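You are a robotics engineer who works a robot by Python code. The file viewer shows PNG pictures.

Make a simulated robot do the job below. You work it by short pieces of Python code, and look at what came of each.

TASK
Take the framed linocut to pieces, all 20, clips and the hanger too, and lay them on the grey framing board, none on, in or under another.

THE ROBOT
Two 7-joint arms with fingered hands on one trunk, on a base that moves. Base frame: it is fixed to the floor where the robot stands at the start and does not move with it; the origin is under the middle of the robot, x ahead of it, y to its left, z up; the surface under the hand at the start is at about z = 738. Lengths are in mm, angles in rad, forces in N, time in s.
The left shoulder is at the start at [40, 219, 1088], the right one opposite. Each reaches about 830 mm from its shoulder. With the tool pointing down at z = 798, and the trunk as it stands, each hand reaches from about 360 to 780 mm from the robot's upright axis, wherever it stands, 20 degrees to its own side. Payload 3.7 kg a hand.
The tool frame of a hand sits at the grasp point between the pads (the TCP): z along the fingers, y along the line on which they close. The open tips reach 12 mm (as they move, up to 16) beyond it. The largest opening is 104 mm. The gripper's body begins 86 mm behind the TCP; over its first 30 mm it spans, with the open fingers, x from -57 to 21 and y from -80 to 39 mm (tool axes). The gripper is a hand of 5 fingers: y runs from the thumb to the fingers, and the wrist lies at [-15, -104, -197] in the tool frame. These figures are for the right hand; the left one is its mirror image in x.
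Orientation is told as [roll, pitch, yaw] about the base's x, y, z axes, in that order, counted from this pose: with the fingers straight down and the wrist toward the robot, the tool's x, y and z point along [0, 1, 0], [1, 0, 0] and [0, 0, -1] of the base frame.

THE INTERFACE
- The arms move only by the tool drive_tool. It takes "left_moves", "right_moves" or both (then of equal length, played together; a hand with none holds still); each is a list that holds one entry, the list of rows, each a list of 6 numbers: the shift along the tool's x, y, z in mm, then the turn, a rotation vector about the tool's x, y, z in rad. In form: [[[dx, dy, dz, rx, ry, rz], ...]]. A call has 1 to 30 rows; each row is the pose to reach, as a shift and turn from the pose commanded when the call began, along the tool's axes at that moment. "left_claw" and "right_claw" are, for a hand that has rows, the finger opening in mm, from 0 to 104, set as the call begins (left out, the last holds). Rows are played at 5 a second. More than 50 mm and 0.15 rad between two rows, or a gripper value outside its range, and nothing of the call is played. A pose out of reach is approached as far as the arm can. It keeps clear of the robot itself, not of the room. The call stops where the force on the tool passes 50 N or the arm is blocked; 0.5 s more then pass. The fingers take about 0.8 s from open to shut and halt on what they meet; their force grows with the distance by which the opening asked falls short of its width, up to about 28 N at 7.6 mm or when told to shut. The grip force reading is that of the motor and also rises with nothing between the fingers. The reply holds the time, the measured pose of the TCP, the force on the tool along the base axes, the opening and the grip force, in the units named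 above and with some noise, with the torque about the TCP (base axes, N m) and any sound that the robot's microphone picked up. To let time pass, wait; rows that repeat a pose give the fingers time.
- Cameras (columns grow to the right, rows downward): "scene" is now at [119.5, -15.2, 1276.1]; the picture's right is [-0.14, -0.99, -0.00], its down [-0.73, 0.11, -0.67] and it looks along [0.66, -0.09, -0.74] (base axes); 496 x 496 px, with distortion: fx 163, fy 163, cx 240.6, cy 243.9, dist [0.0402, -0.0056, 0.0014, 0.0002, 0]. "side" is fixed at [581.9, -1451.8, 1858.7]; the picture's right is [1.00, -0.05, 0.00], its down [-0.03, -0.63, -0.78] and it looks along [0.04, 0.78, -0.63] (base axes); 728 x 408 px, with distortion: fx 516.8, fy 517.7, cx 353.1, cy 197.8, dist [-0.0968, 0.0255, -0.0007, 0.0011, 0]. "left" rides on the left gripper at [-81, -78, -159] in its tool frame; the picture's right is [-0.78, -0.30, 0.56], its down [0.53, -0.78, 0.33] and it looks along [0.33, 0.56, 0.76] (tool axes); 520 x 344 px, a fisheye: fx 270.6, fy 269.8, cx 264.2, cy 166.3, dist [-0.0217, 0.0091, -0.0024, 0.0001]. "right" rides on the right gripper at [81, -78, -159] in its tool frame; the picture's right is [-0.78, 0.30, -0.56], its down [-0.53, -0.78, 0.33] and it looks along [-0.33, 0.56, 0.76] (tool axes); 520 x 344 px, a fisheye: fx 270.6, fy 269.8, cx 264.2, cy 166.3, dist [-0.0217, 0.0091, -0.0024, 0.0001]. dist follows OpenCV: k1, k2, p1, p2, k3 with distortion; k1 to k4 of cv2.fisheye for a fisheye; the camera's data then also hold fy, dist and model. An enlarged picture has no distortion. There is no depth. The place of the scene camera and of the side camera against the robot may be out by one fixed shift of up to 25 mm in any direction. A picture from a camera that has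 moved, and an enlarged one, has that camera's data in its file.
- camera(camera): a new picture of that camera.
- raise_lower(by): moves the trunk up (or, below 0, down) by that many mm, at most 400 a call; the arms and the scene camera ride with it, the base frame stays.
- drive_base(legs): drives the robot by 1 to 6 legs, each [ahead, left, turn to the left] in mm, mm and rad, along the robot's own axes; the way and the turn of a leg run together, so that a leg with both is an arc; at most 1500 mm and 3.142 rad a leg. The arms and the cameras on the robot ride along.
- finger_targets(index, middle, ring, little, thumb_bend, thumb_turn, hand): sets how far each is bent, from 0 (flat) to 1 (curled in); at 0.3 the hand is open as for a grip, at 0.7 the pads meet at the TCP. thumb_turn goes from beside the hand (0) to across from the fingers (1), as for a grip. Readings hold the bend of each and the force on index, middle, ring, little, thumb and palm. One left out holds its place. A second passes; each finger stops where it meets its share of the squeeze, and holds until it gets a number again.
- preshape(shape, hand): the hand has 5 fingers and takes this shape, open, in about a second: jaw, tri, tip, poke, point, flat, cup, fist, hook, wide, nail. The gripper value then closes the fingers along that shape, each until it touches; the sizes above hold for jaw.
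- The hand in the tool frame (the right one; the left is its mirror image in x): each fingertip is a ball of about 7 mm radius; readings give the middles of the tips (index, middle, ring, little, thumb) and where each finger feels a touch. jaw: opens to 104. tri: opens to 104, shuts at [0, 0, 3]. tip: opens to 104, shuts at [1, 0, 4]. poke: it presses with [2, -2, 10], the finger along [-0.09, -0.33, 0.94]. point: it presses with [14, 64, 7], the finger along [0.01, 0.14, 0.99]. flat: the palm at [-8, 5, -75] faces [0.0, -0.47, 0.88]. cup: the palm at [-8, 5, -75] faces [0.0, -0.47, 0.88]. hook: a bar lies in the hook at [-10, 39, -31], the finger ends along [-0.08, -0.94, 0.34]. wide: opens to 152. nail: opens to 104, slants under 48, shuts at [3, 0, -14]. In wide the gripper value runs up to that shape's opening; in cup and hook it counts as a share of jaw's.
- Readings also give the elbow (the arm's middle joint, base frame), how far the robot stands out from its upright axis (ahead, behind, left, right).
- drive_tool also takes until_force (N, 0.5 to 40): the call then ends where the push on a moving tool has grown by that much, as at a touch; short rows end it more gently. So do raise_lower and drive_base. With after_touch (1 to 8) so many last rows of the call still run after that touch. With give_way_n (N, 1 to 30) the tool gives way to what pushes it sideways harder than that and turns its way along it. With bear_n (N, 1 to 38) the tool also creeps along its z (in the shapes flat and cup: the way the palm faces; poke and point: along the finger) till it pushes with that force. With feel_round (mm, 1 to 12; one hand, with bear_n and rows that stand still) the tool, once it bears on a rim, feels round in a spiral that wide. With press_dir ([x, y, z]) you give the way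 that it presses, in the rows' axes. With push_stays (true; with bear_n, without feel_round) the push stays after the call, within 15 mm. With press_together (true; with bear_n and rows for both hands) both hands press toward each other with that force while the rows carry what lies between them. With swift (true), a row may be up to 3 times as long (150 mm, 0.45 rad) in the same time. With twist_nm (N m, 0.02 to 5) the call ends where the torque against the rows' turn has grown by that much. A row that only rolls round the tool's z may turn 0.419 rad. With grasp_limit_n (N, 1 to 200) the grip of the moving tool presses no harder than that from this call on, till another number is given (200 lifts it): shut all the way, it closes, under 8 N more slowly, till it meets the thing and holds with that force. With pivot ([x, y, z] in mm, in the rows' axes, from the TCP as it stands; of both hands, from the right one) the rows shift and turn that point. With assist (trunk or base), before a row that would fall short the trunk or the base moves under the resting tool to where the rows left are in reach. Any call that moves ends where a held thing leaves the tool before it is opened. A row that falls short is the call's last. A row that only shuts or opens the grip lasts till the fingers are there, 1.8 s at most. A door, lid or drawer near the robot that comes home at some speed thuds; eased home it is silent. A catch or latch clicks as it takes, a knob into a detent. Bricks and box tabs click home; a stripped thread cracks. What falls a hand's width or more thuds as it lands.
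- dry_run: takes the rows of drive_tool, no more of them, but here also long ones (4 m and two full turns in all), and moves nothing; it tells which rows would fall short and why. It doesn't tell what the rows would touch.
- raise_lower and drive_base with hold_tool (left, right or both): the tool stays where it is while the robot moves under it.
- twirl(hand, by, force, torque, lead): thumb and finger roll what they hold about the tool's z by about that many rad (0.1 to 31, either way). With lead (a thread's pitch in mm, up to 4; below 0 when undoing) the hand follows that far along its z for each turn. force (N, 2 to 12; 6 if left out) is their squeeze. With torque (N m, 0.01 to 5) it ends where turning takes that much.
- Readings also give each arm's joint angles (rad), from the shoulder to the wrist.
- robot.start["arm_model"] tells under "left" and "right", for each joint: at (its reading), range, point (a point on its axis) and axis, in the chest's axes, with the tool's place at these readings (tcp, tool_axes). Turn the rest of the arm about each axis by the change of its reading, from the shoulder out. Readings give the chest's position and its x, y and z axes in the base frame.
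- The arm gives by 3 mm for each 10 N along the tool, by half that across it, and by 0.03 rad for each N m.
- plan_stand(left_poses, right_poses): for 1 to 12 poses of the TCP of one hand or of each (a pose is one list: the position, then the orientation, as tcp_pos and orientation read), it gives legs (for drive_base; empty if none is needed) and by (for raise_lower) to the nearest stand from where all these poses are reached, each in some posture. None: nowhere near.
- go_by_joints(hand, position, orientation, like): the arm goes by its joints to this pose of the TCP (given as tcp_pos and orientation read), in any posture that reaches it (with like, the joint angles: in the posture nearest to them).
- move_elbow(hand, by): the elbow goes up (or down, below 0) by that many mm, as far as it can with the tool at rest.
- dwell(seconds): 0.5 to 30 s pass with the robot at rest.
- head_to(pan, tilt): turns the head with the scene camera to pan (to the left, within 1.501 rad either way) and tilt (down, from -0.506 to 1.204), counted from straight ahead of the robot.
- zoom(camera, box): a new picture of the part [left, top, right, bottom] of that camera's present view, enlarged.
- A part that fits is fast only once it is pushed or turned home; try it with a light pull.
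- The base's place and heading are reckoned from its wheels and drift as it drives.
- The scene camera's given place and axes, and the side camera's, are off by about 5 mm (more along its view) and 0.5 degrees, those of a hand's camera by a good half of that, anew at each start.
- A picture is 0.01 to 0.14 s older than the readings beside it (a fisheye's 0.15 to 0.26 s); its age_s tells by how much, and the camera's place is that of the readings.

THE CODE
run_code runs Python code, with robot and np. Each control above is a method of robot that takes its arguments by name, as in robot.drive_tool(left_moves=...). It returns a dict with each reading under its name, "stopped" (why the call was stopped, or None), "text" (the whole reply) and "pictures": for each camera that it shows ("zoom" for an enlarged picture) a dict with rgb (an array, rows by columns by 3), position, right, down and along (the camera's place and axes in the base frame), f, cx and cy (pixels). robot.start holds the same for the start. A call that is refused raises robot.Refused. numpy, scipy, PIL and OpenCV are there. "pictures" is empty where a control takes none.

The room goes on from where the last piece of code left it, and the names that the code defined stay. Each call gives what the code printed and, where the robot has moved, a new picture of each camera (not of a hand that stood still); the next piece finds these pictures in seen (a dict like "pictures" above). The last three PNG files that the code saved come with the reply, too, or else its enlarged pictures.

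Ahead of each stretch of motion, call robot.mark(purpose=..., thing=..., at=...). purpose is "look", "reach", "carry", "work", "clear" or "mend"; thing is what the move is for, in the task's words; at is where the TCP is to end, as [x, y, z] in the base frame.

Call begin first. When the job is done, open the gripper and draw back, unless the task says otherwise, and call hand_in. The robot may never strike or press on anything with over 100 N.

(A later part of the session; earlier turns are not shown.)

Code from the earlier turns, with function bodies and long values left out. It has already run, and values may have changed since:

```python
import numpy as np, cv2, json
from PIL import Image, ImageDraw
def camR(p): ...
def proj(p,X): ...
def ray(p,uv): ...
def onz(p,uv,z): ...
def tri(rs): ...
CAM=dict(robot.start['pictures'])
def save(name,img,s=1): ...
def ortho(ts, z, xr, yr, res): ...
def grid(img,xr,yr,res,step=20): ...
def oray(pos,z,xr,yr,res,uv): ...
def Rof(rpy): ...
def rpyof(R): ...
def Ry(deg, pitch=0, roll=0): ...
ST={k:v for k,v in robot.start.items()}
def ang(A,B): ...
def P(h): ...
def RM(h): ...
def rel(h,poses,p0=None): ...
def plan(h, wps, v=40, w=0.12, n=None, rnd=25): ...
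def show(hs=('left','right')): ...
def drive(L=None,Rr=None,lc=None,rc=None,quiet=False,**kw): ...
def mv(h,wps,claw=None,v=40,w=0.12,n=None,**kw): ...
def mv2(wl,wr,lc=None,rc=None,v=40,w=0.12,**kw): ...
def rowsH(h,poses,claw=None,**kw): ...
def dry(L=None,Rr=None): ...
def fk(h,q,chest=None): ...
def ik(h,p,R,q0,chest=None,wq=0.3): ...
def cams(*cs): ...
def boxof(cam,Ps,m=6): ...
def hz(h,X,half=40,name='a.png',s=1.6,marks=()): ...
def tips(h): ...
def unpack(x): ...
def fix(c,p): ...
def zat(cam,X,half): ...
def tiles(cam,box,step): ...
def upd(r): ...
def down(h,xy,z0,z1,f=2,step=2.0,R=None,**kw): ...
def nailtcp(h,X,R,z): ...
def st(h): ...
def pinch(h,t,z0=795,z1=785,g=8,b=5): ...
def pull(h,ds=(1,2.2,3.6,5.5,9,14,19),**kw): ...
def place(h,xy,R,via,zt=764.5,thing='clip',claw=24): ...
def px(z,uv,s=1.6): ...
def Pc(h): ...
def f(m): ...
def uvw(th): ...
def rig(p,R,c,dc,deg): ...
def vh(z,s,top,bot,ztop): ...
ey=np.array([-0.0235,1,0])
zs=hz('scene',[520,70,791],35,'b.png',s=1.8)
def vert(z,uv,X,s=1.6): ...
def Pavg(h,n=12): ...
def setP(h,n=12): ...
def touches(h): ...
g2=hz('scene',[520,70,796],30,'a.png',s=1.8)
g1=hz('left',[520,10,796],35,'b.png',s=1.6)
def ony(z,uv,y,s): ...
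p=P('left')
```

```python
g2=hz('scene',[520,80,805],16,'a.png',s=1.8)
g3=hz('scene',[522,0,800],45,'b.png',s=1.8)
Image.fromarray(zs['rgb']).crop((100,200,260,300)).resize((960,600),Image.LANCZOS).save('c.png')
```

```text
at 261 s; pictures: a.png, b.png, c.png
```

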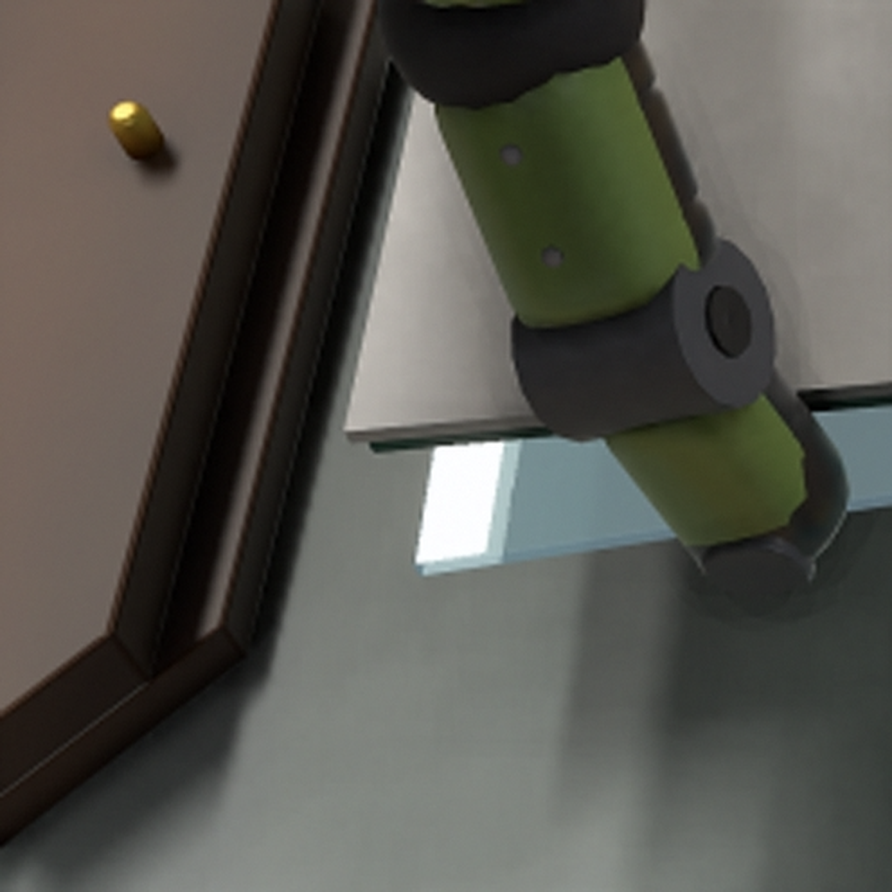

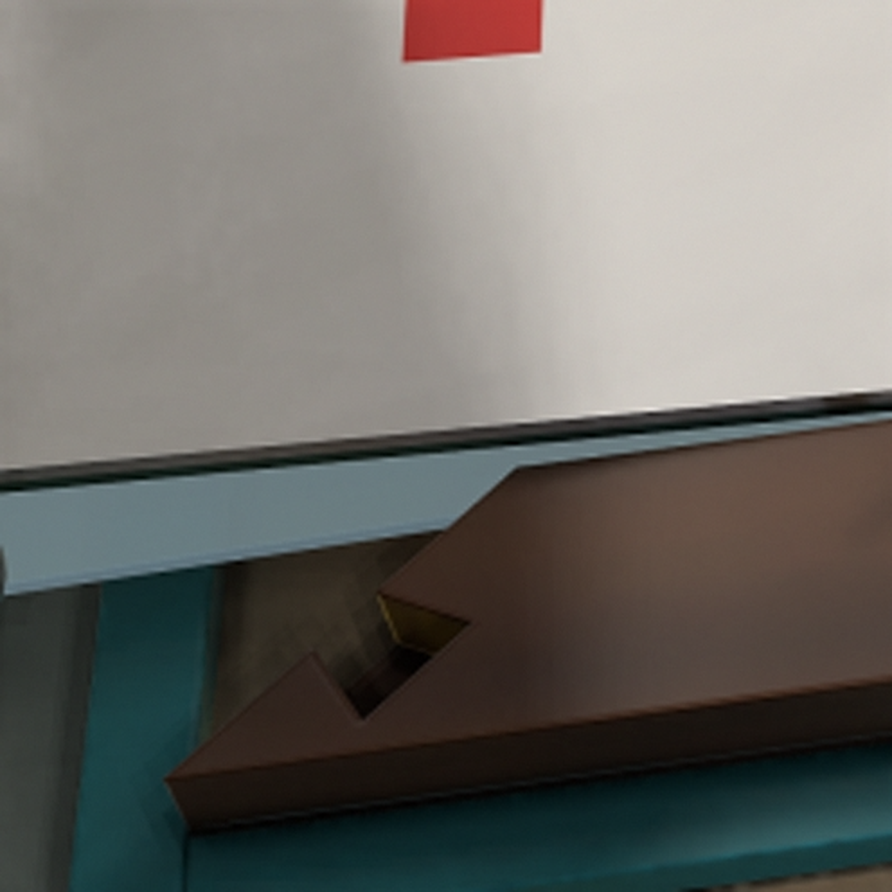

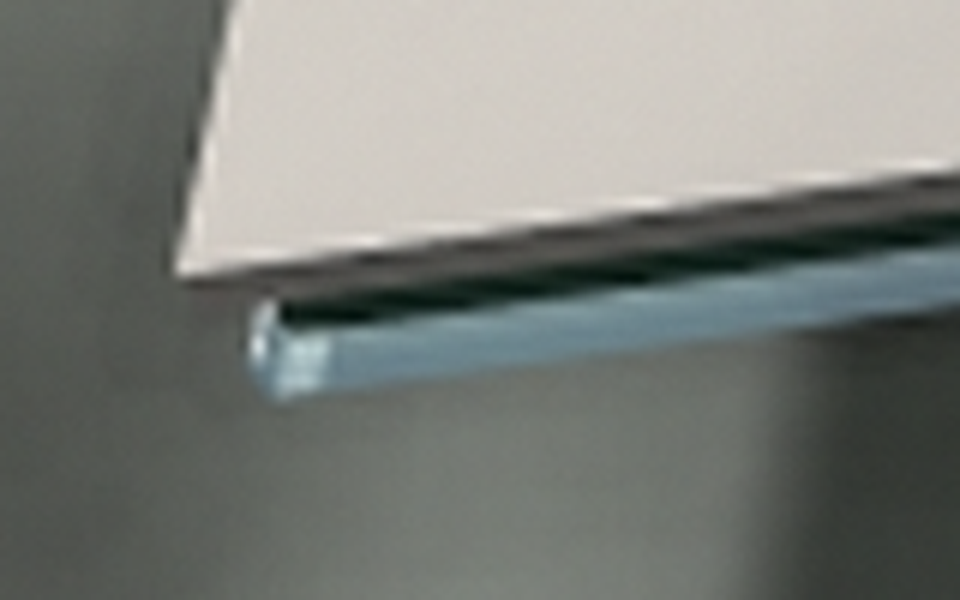

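```python
robot.mark(purpose='mend',thing='white top sheet',at=[582,104,790])
p=P('left'); R5=Ry(1.3,roll=-5.5,pitch=-4.1)
r=mv('left',[(p+ey*22+[0,0,-2],Ry(1.3,roll=-7,pitch=-4.1)),(p+ey*50+[0,0,-5.5],R5),(p+ey*53+[0,0,-8],R5)],v=9); touches('left')
f1=hz('right',[590,-20,798],90,'a.png',s=1.7)
f3=hz('scene',[570,50,798],120,'b.png',s=1.8)
f4=hz('left',[590,0,798],90,'c.png',s=1.7)
```

```text
t 263.3 stopped None ["left joints allow a turn about the tool's z of: [3.84, -1.92]"]
  left p [581.8 104.7 792.3] rpy° [-4.8 -4.2  1.5] F [0.3, 0.4, 0.1] open 123.2 grip 5.4 ff [3.0, 3.2, 1.1, 0.0, 6.9, 0.0]
    0 off [-3.4  0.1 -3.2] at [646.1 100.9 797.5] N 3.0
    1 off [-5.7  1.3  0.1] at [644.  116.9 797.8] N 3.2
    2 off [-5.9 -0.3 -1.5] at [643.5 134.5 798.6] N 1.1
    4 off [7.1 1.3 7.1] at [517.9 105.7 799.6] N 6.9
at 263 s; pictures: scene, left, side, a.png, b.png, c.png
```

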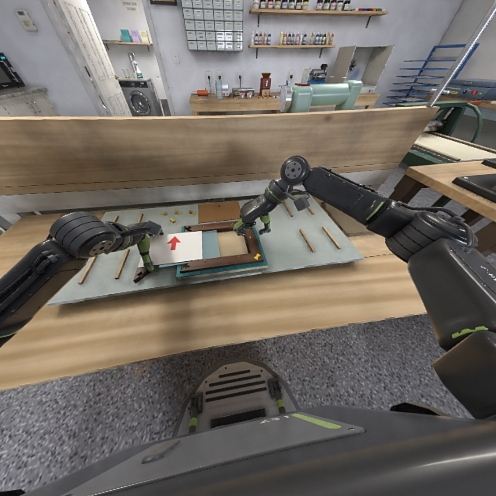

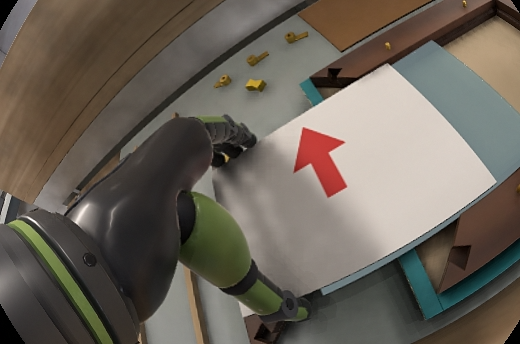

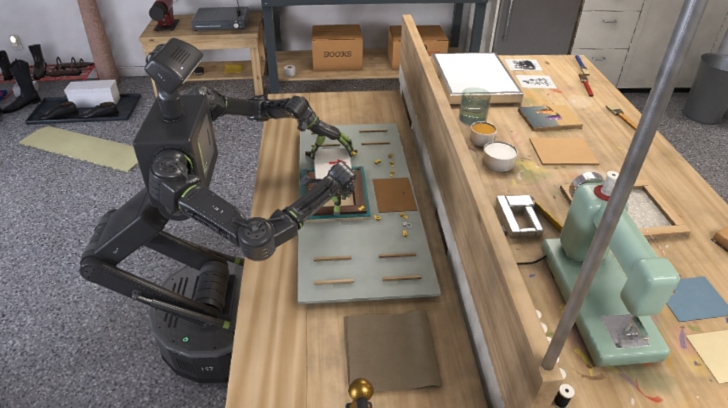

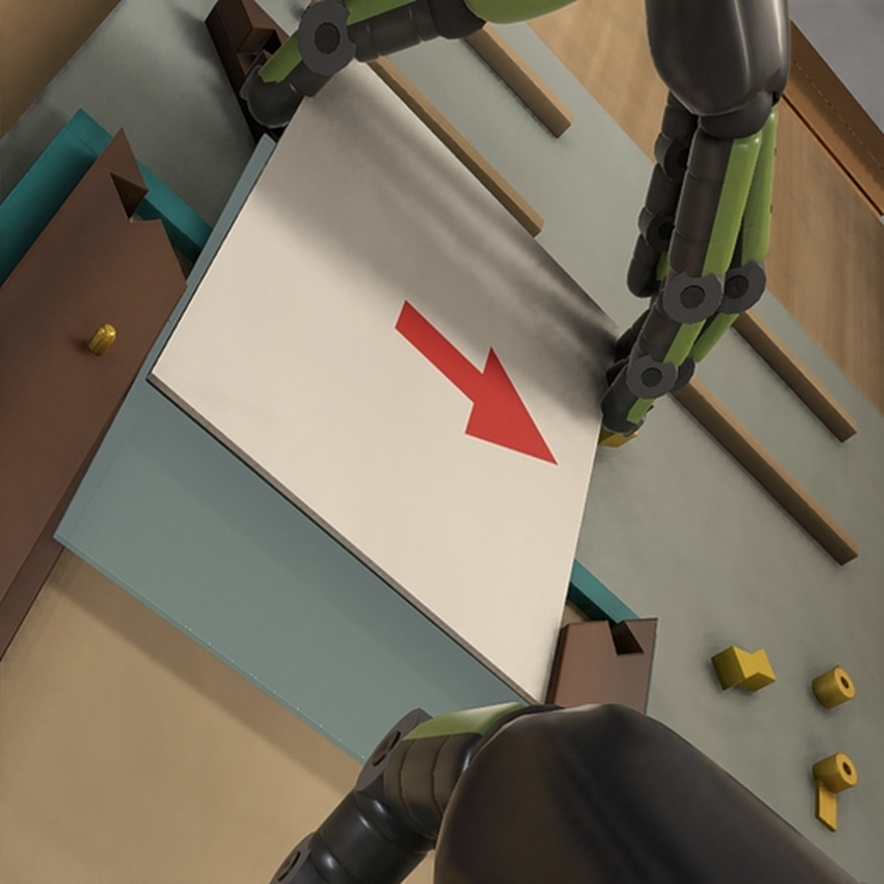

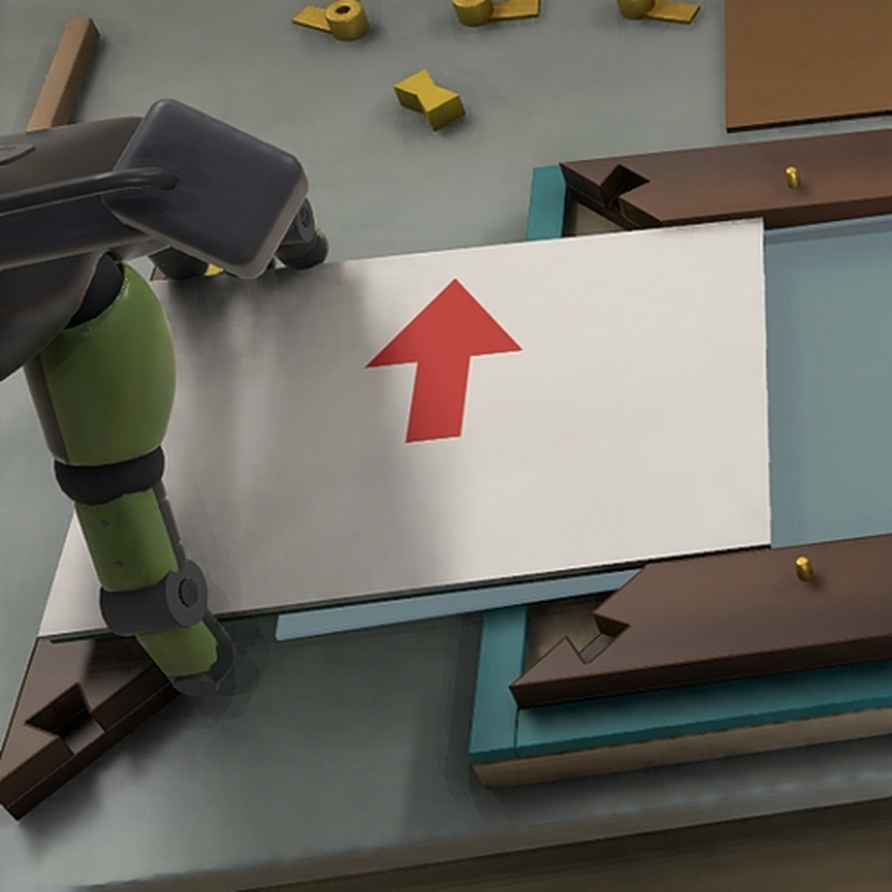

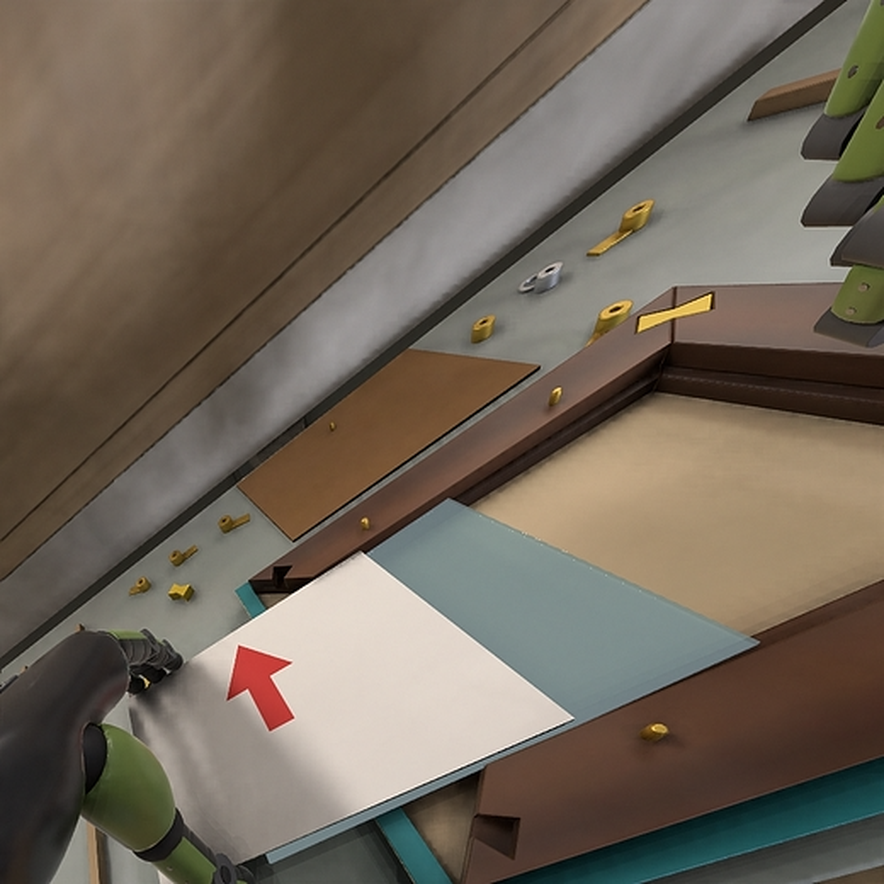

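```python
robot.mark(purpose='mend',thing='white top sheet',at=[583,51,788])
p=P('left')
r=rowsH('left',[(p+[0,0,-1.5],None),(p+[0,0,-3],None)],quiet=True); touches('left')
p=P('left')
r=rowsH('left',[(p,None),(p,None),(p+[0.3,-6,0],None),([582.5,82,789],None),([583,62,788.5],None),([583,53,788],None),([583,51,788],None),([583,51,788],None)],claw=141)
print(tips('left').round(1))
f1=hz('right',[590,-20,798],90,'a.png',s=1.7)
f3=hz('scene',[570,50,798],120,'b.png',s=1.8)
Image.fromarray(CAM['left']['rgb']).resize((1040,688),Image.LANCZOS).save('c.png')
```

```text
0 off [-3.6 -0.8 -2.4] at [646.1 101.1 794.4] N 3.1
    1 off [-5.5  0.   0.4] at [644.8 118.9 793.2] N 2.9
    2 off [-5.8 -0.  -2.5] at [644.3 134.9 793.8] N 0.8
    4 off [6.4 2.3 6.8] at [518.1 106.5 795.2] N 6.5
t 266.6 stopped None ["left joints allow a turn about the tool's z of: [3.84, -0.524]"]
  left p [584.   50.4 787.8] rpy° [-4.8 -4.2  1.5] F [-0.1, 0.0, 0.2] open 141.8 grip 0.0 ff [0.0, 0.1, 0.1, 0.0, 0.0, 0.1]
[[659.3  46.7 804. ]
 [661.2  64.  801. ]
 [659.9  81.4 803.2]
 [654.3 100.2 821.7]
 [504.8  49.  792.8]]
at 267 s; pictures: scene, left, side, a.png, b.png, c.png
```

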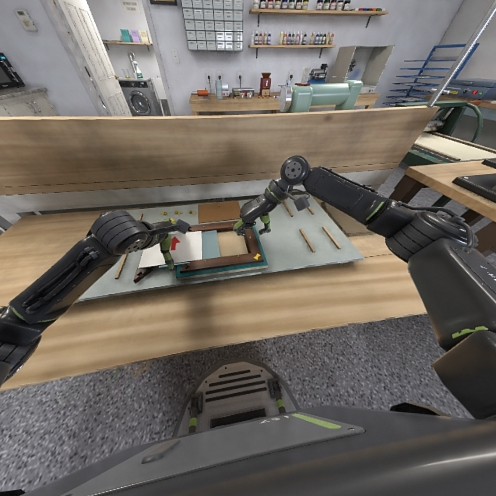

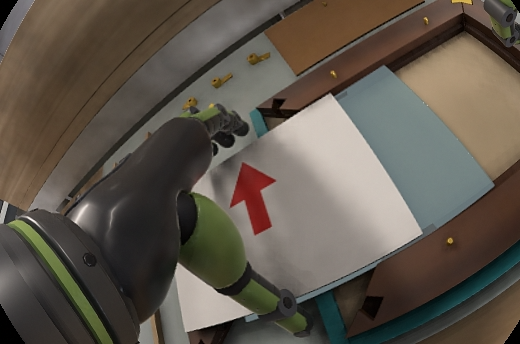

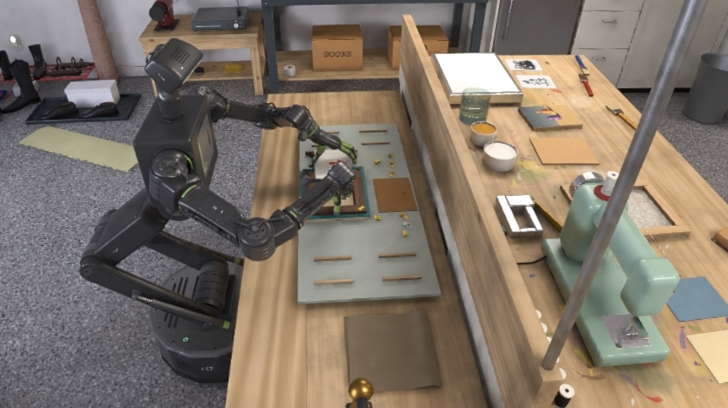

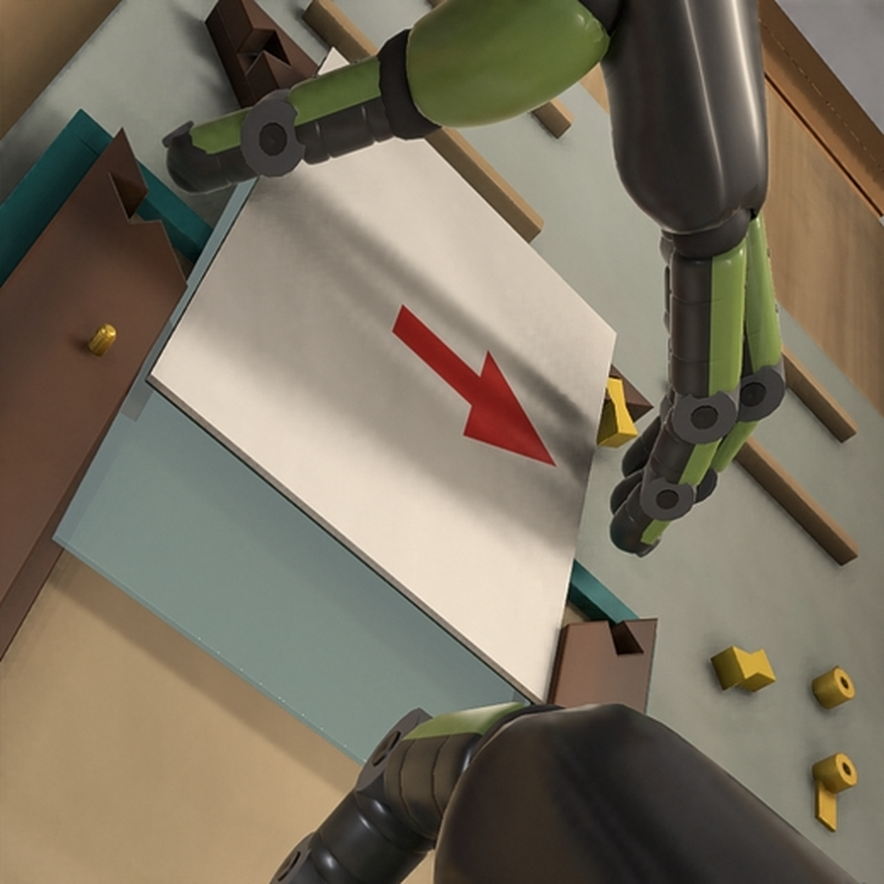

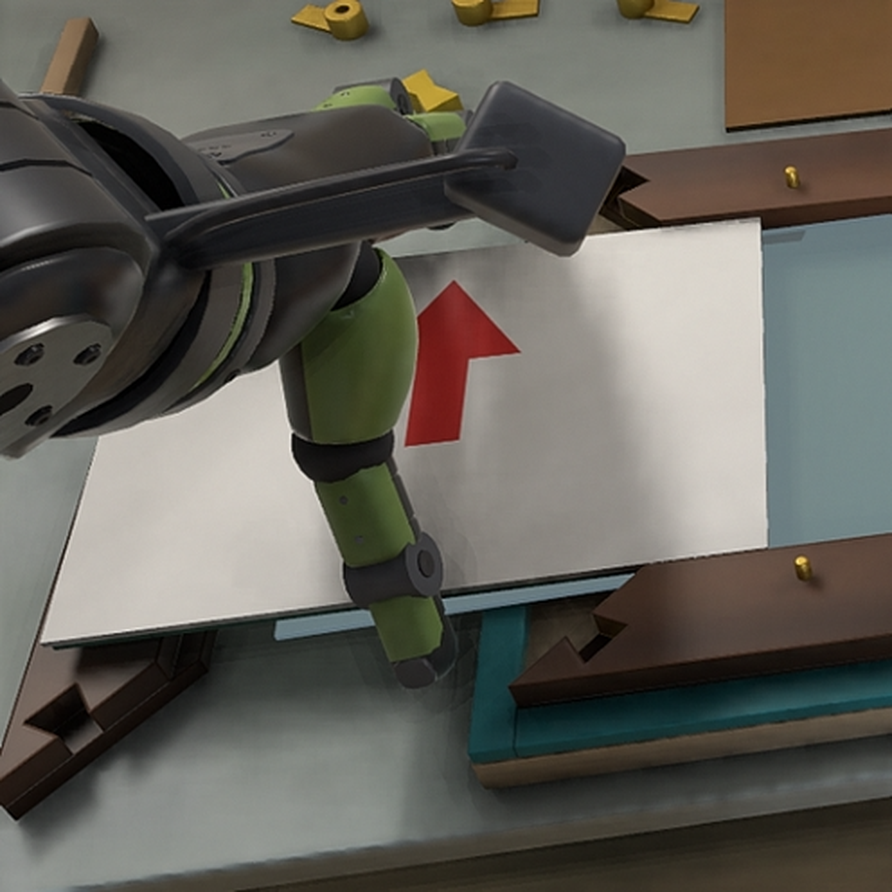

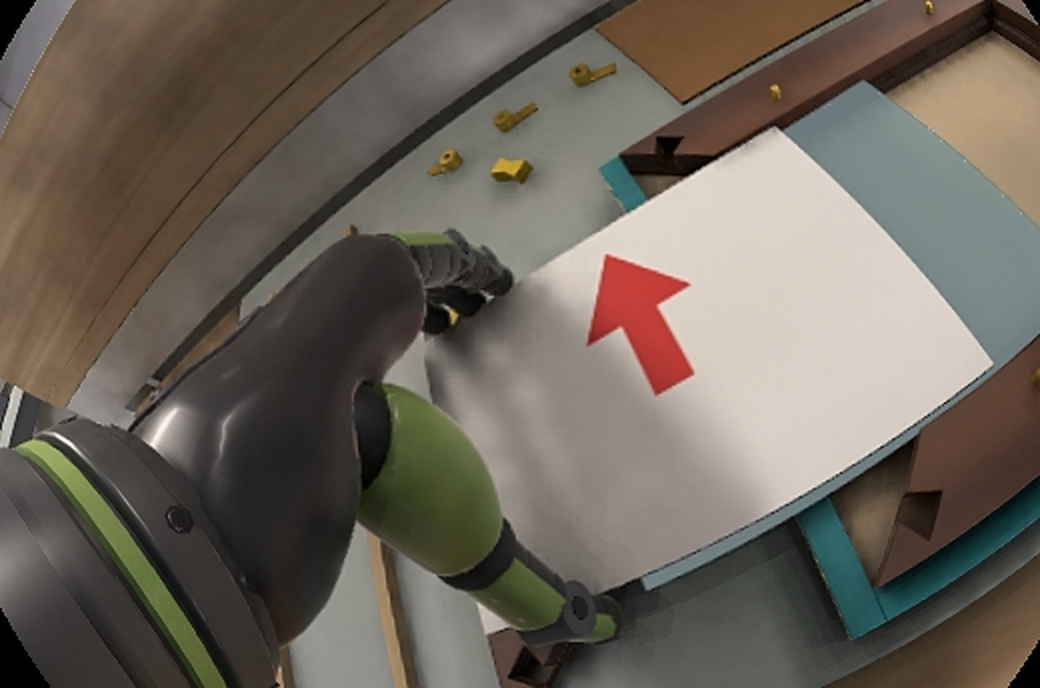

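```python
print('near left',tri([ray(f1,px(f1,(332,47),1.7)),ray(f3,px(f3,(41,642),1.8))]))
print('near right',tri([ray(f1,px(f1,(147,380),1.7)),ray(f3,px(f3,(767,546),1.8))]))
print('far left',[onz(f1,px(f1,(616,333),1.7),z_).round(1) for z_ in (795,797)])
print('far right',[onz(f3,px(f3,(761,218),1.8),z_).round(1) for z_ in (796,798,800)])
g0=hz('left',[646,-30,797],25,'a.png',s=1.4)
g1=hz('left',[524,-35,797],25,'b.png',s=1.4)
g2=hz('left',[518,130,795],35,'c.png',s=1.4)
```

```text
near left (array([517.27, 140.66, 796.33]), [0.7701283292234379, 0.7701283292233971])
near right (array([524.36, -36.85, 793.68]), [1.2652452461103079, 1.2652452461102714])
far left [array([643.9, 146.7, 795. ]), array([642.4, 141.9, 797. ])]
far right [array([649.7, -32.5, 796. ]), array([647.5, -32.9, 798. ]), array([645.3, -33.3, 800. ])]
at 267 s; pictures: a.png, b.png, c.png
```

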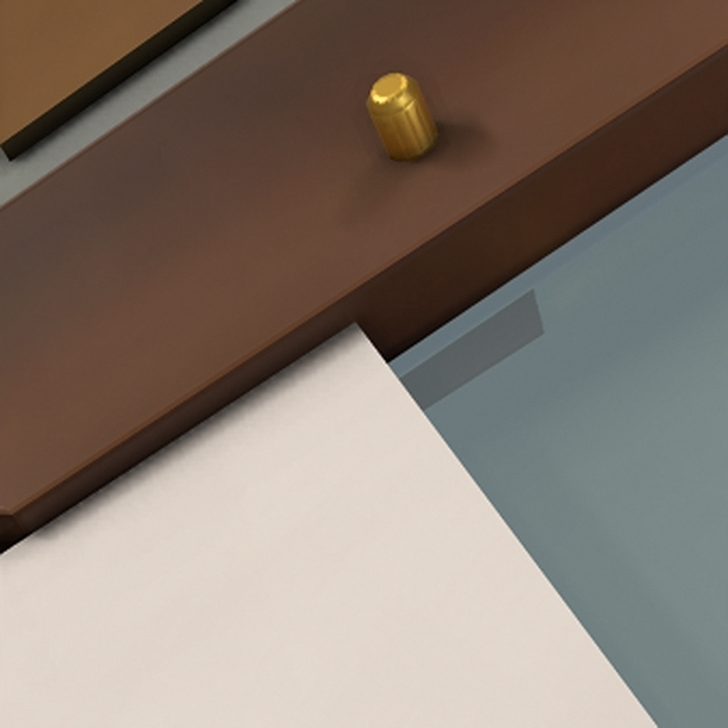

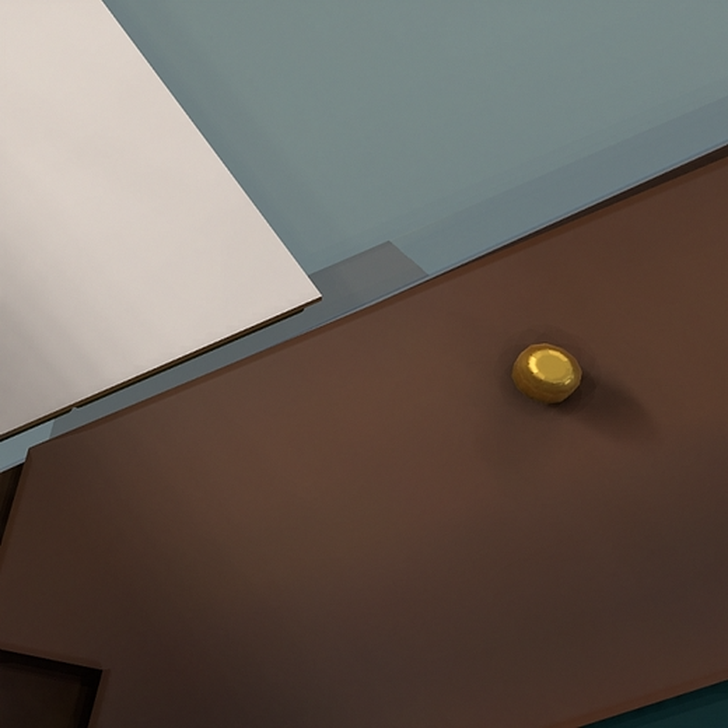

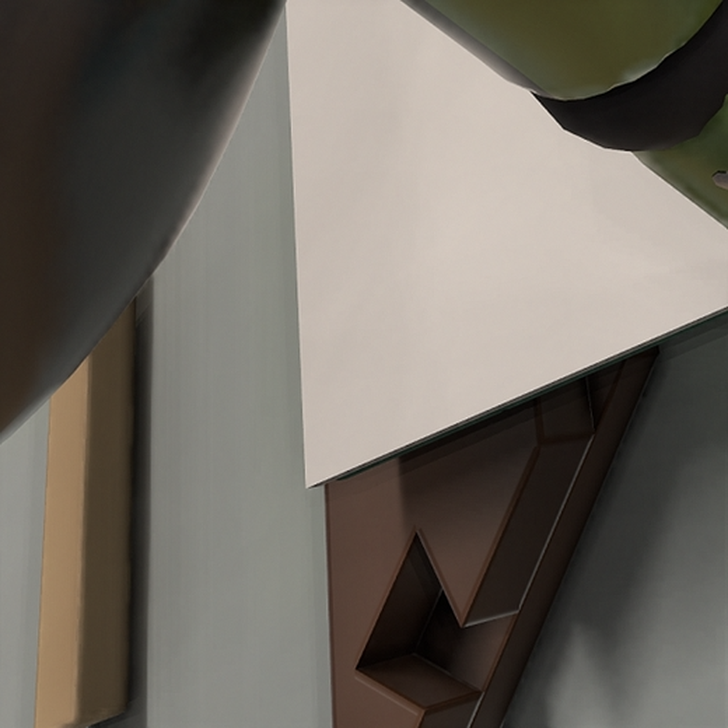

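```python
robot.mark(purpose='reach',thing='print',at=[584,52,787.3])
ST['left_tcp_pos']=((Pc('left')+P('left')+np.array([583,51,788]))/3).tolist()
R6=Ry(2.0,roll=-3.7,pitch=-4.1)
r=rowsH('left',[([584,52,787.2],R6)]*5,claw=116,grasp_limit_n=5); touches('left')
robot.mark(purpose='carry',thing='print',at=[584,52,802])
p=P('left')
r=rowsH('left',[(p+[0,0,d],None) for d in (1.5,4,7.5,11.5,15,15)]); st('left'); touches('left')
f1=hz('right',[590,-20,798],90,'a.png',s=1.7)
f3=hz('scene',[570,50,798],120,'b.png',s=1.8)
```

```text
t 267.9 stopped None ["left joints allow a turn about the tool's z of: [3.84, -0.524]"]
  left p [584.2  50.4 788.2] rpy° [-3.3 -4.1  1.8] F [-1.1, 0.5, 2.1] open 121.9 grip 4.9 ff [4.8, 2.8, 0.9, 0.1, 9.3, 0.0]
    0 off [-3.3  0.4 -1.3] at [648.   46.7 794. ] N 4.8
    1 off [-5.1 -1.5  0.1] at [646.6  62.8 793.3] N 2.8
    2 off [-5.6  0.2 -1.5] at [645.9  81.1 795.2] N 0.9
    4 off [6.2 1.3 8.8] at [519.7  48.6 797.2] N 9.3
t 269.6 stopped stopped in row 6 (left hand): the held thing left the tool; the commanded pose is now the measured one ["left joints allow a turn about the tool's z of: [3.84, -1.92]", 'stopped in row 6 (left hand): the held thing left the tool; the commanded pose is now the measured one']
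  left p [583.2  51.4 802.4] rpy° [-3.2 -3.8  1.7] F [-2.4, 1.1, 0.0] open 114.9 grip 0.0 ff [0.0, 0.0, 0.1, 0.1, 2.3, 0.0]
  tips [-6.0, 64.3, -0.7] [1.0, -66.4, -1.3] z [807.67 799.26] touch [None, None, None, None, [0.6, -59.4, 0.5]] mean None
    4 off [ 7.1 -0.3 -1.3] at [524.   50.2 798. ] N 2.3
at 270 s; pictures: scene, left, side, a.png, b.png
```

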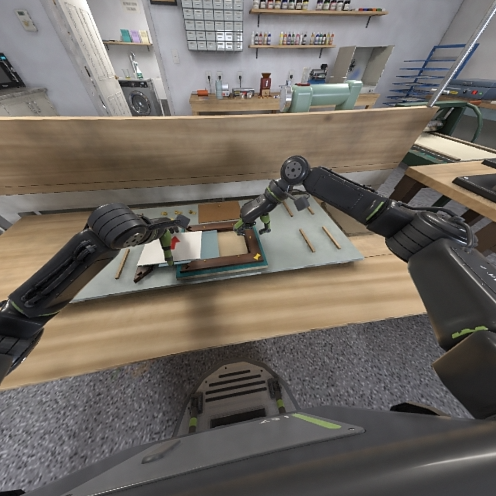

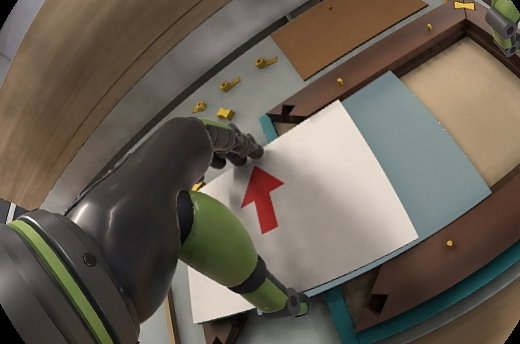

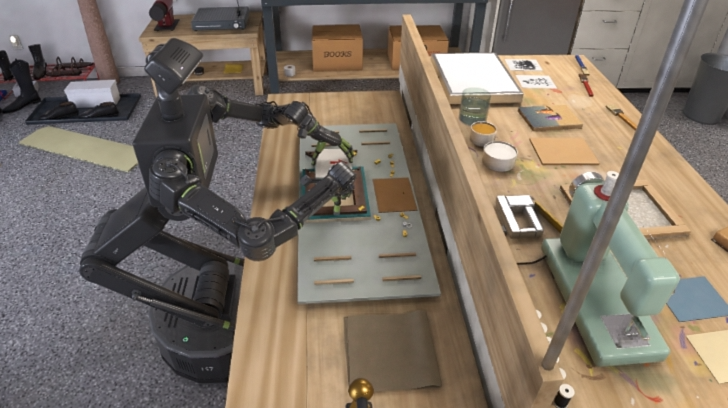

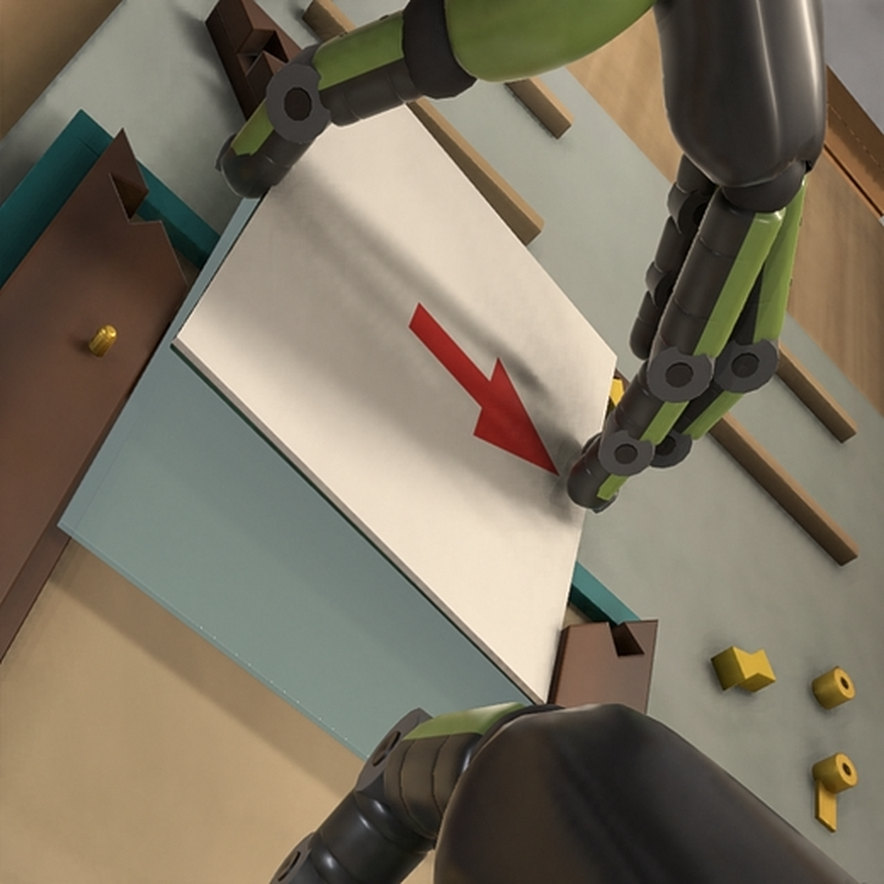

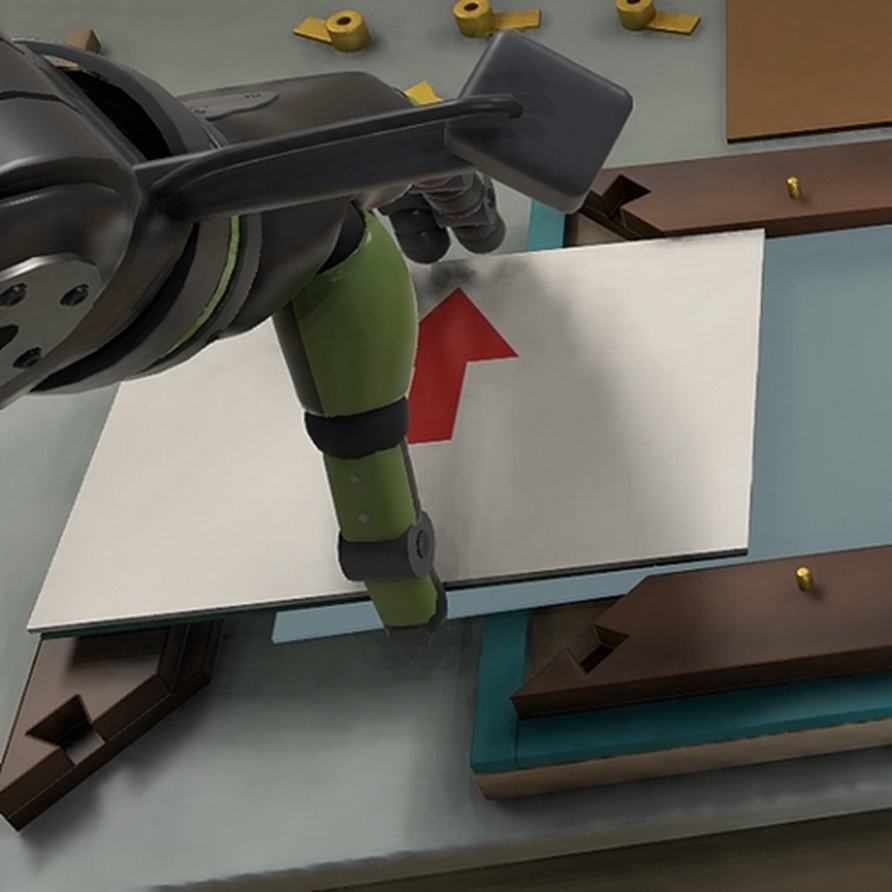

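```python
robot.mark(purpose='mend',thing='print',at=[585,52,790])
R7=Ry(1.5,roll=-4.0,pitch=-0.5)
p=P('left')
r=rowsH('left',[(p,None),(p+[0.5,0,-1],None),([585,52,799],Ry(1.7,roll=-3.8,pitch=-2.5)),([585,52,795],R7),([585,52,791.5],R7),([585,52,790],R7),([585,52,790],R7)],claw=139)
print(tips('left').round(1))
f1=hz('right',[590,-20,798],90,'a.png',s=1.7)
f3=hz('scene',[570,50,798],120,'b.png',s=1.8)
f4=hz('left',[590,30,796],60,'c.png',s=1.7)
```

```text
t 271.6 stopped None ["left joints allow a turn about the tool's z of: [3.84, -1.92]"]
  left p [585.1  52.5 789.1] rpy° [-3.4 -0.4  1.4] F [0.6, -0.4, 1.1] open 138.9 grip 0.0 ff [0.1, 0.1, 0.0, 0.1, 0.0, 0.0]
[[660.2  48.8 797.2]
 [661.6  66.2 795.4]
 [661.5  83.2 799.2]
 [654.3  99.1 816.6]
 [506.9  51.4 797.1]]
at 272 s; pictures: scene, left, side, a.png, b.png, c.png
```

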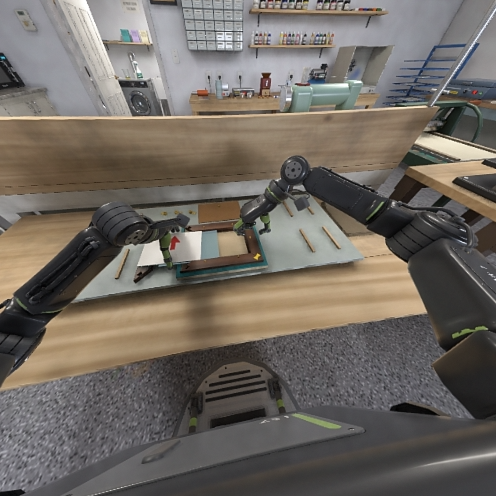

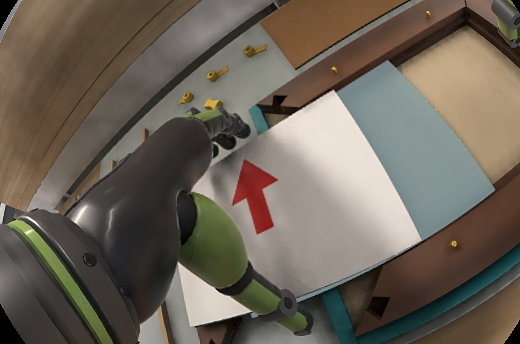

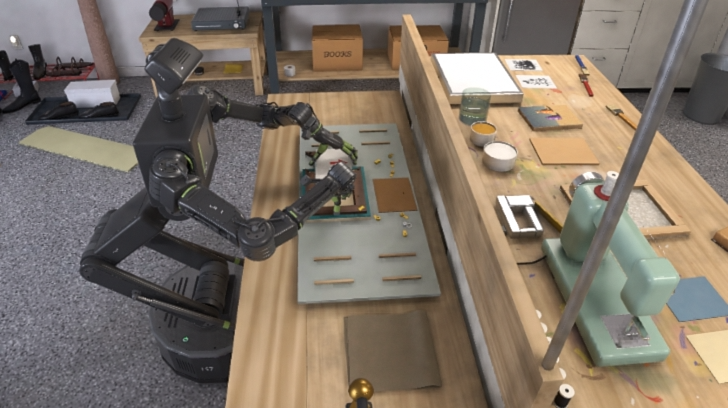

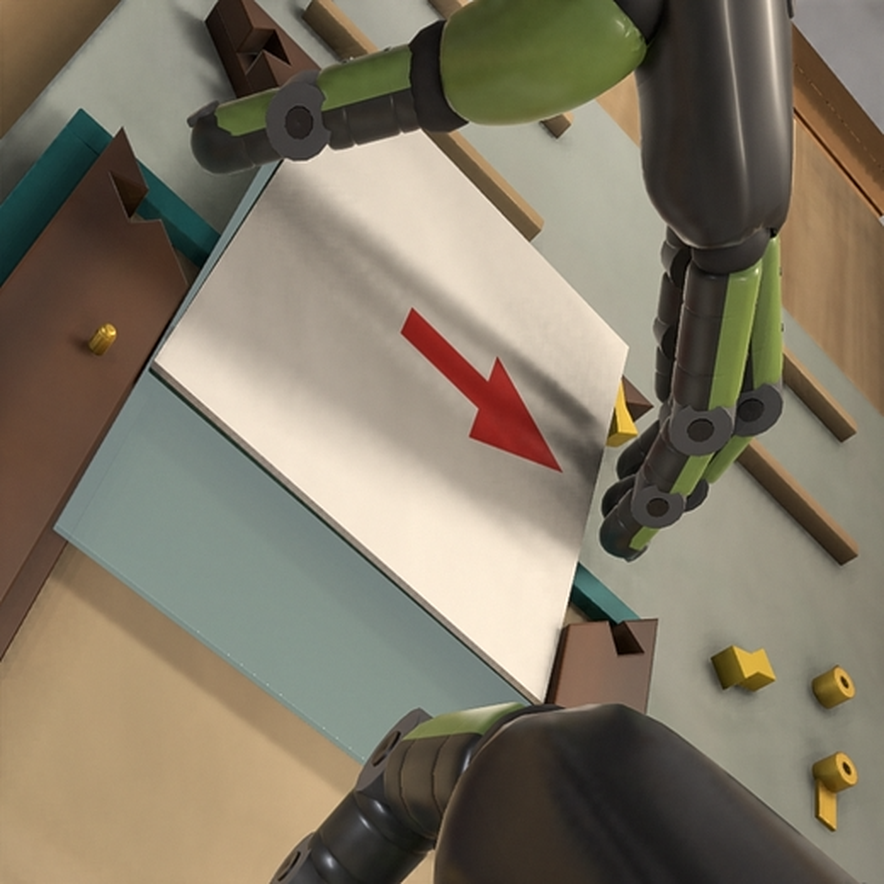

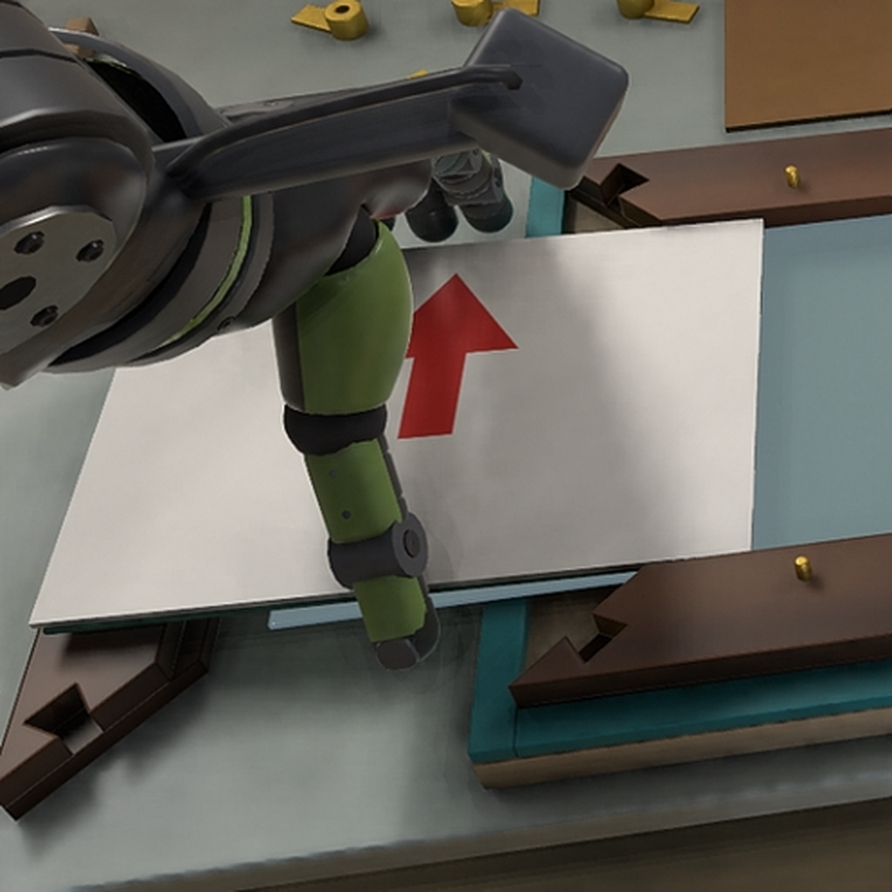

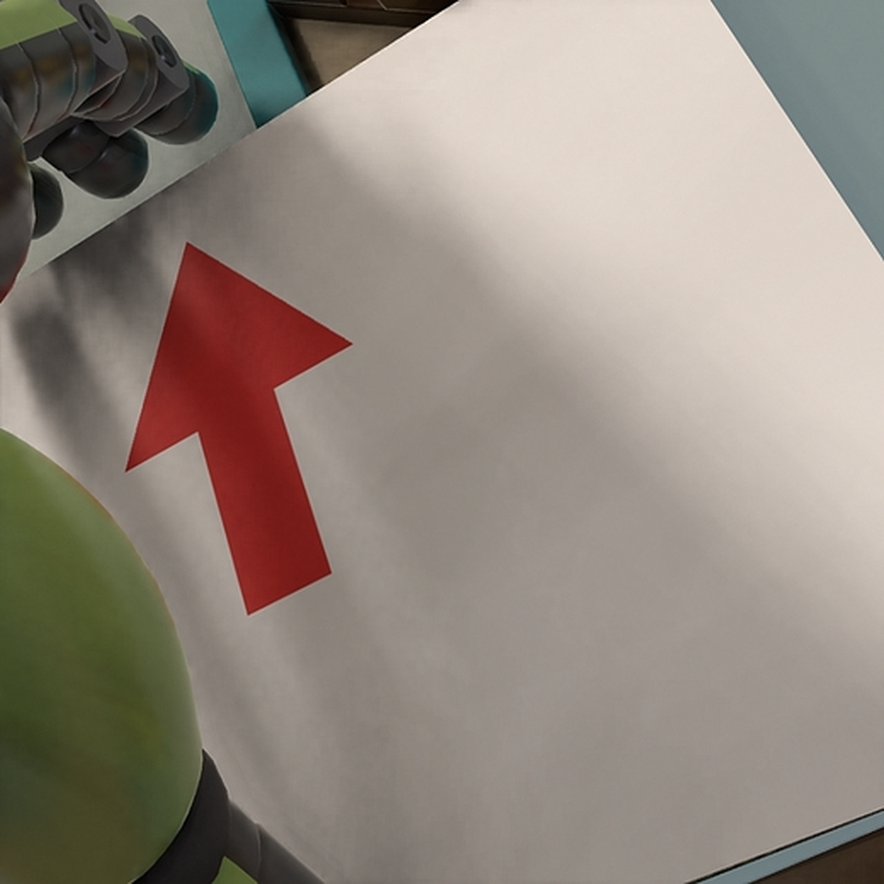

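```python
nl=onz(f3,px(f3,(29,626),1.8),796.3); fl=onz(f1,px(f1,(627,345),1.7),796.0); nr=onz(f1,px(f1,(154,361),1.7),794.8); fr=onz(f3,px(f3,(763,220),1.8),795.5)
print(nl,fl,nr,fr,(nl+fl+nr+fr)/4)
p=P('left'); pc=Pc('left'); print(pc)
robot.mark(purpose='reach',thing='print',at=[586,53,789.5])
R8=Ry(0.6,roll=-4.0,pitch=-0.5)
r=rowsH('left',[(p+[0.8,0.5,0],R8)]*5,claw=117,grasp_limit_n=4); touches('left'); st('left')
```

```text
[523.65 145.42 796.3 ] [648.65 143.67 796.  ] [522.42 -33.25 794.8 ] [649.31 -33.04 795.5 ] [586.01  55.7  795.65]
[585.71  53.2  790.88]
t 273.1 stopped None ["left joints allow a turn about the tool's z of: [3.84, -1.92]"]
  left p [585.7  52.4 789.2] rpy° [-3.4 -0.2  0.3] F [1.0, 0.6, 0.5] open 123.2 grip 4.0 ff [2.5, 2.6, 1.4, 0.1, 6.2, 0.0]
    0 off [-5.9 -0.4  3.3] at [648.1  46.6 795.8] N 2.5
    1 off [-4.5  0.4  1.5] at [647.8  64.3 790.6] N 2.6
    2 off [-6.8  0.2  2.1] at [646.8  80.6 794.7] N 1.4
    4 off [ 5.3  0.7 -0.3] at [520.5  51.5 794. ] N 6.2
  tips [-5.9, 68.3, -2.7] [-1.5, -70.5, -5.3] z [792.45 794.37] touch [[-6.5, 62.4, -6.0], [11.4, 62.2, -1.9], [27.5, 61.3, -7.0], None, [-0.8, -65.2, -5.0]] mean [0.49, 0.06, 1.0]
at 273 s; pictures: scene, left, side
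```

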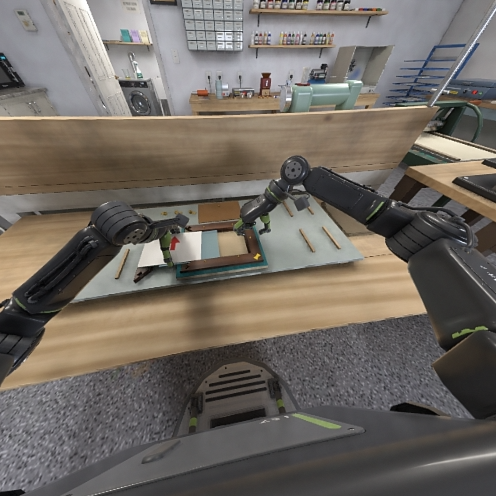

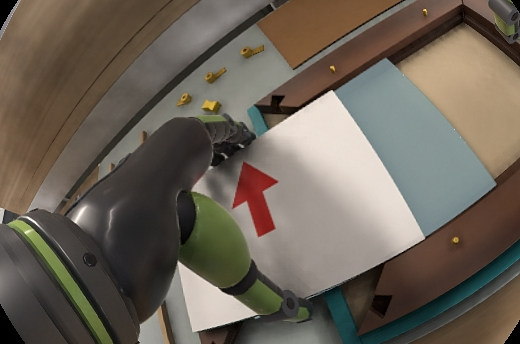

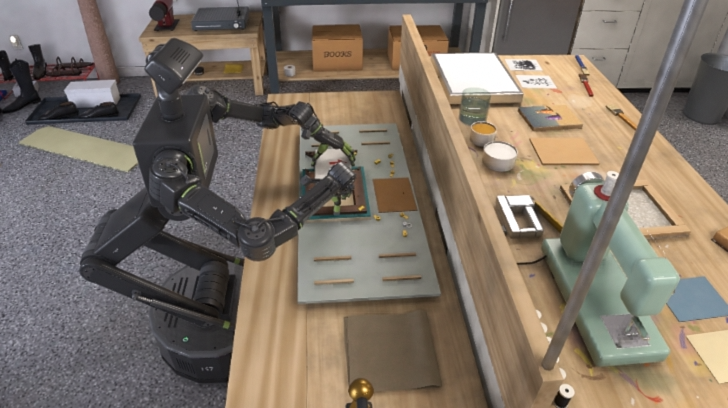

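```python
robot.mark(purpose='carry',thing='print',at=[586,53,802])
p=P('left')
r=rowsH('left',[(p+[0,0,d],None) for d in (1.5,3.5,6,9,12,12)]); st('left'); touches('left')
f1=hz('right',[590,-20,798],90,'a.png',s=1.7)
f3=hz('scene',[570,50,798],120,'b.png',s=1.8)
```

```text
t 274.6 stopped None ["left joints allow a turn about the tool's z of: [3.84, -2.443]"]
  left p [586.7  51.9 801.8] rpy° [-3.4 -0.2  0.3] F [0.1, -0.2, -0.4] open 124.4 grip 4.1 ff [1.8, 1.7, 1.0, 0.0, 4.1, 0.0]
  tips [-5.9, 68.3, -2.7] [0.3, -71.1, -6.4] z [805.05 807.96] touch [[-6.5, 61.7, -4.8], [10.9, 62.1, -3.7], [27.8, 62.2, -7.5], None, [0.2, -64.4, -4.5]] mean None
    0 off [-6.6 -0.5  2.1] at [648.4  46.1 807.2] N 1.8
    1 off [-2.7 -0.1  3.8] at [648.7  63.4 805. ] N 1.7
    2 off [-4.7  0.7  3.5] at [648.7  80.5 807.8] N 1.0
    4 off [ 6.7 -0.2 -1.9] at [522.3  52.  806.1] N 4.1
at 275 s; pictures: scene, left, side, a.png, b.png
```

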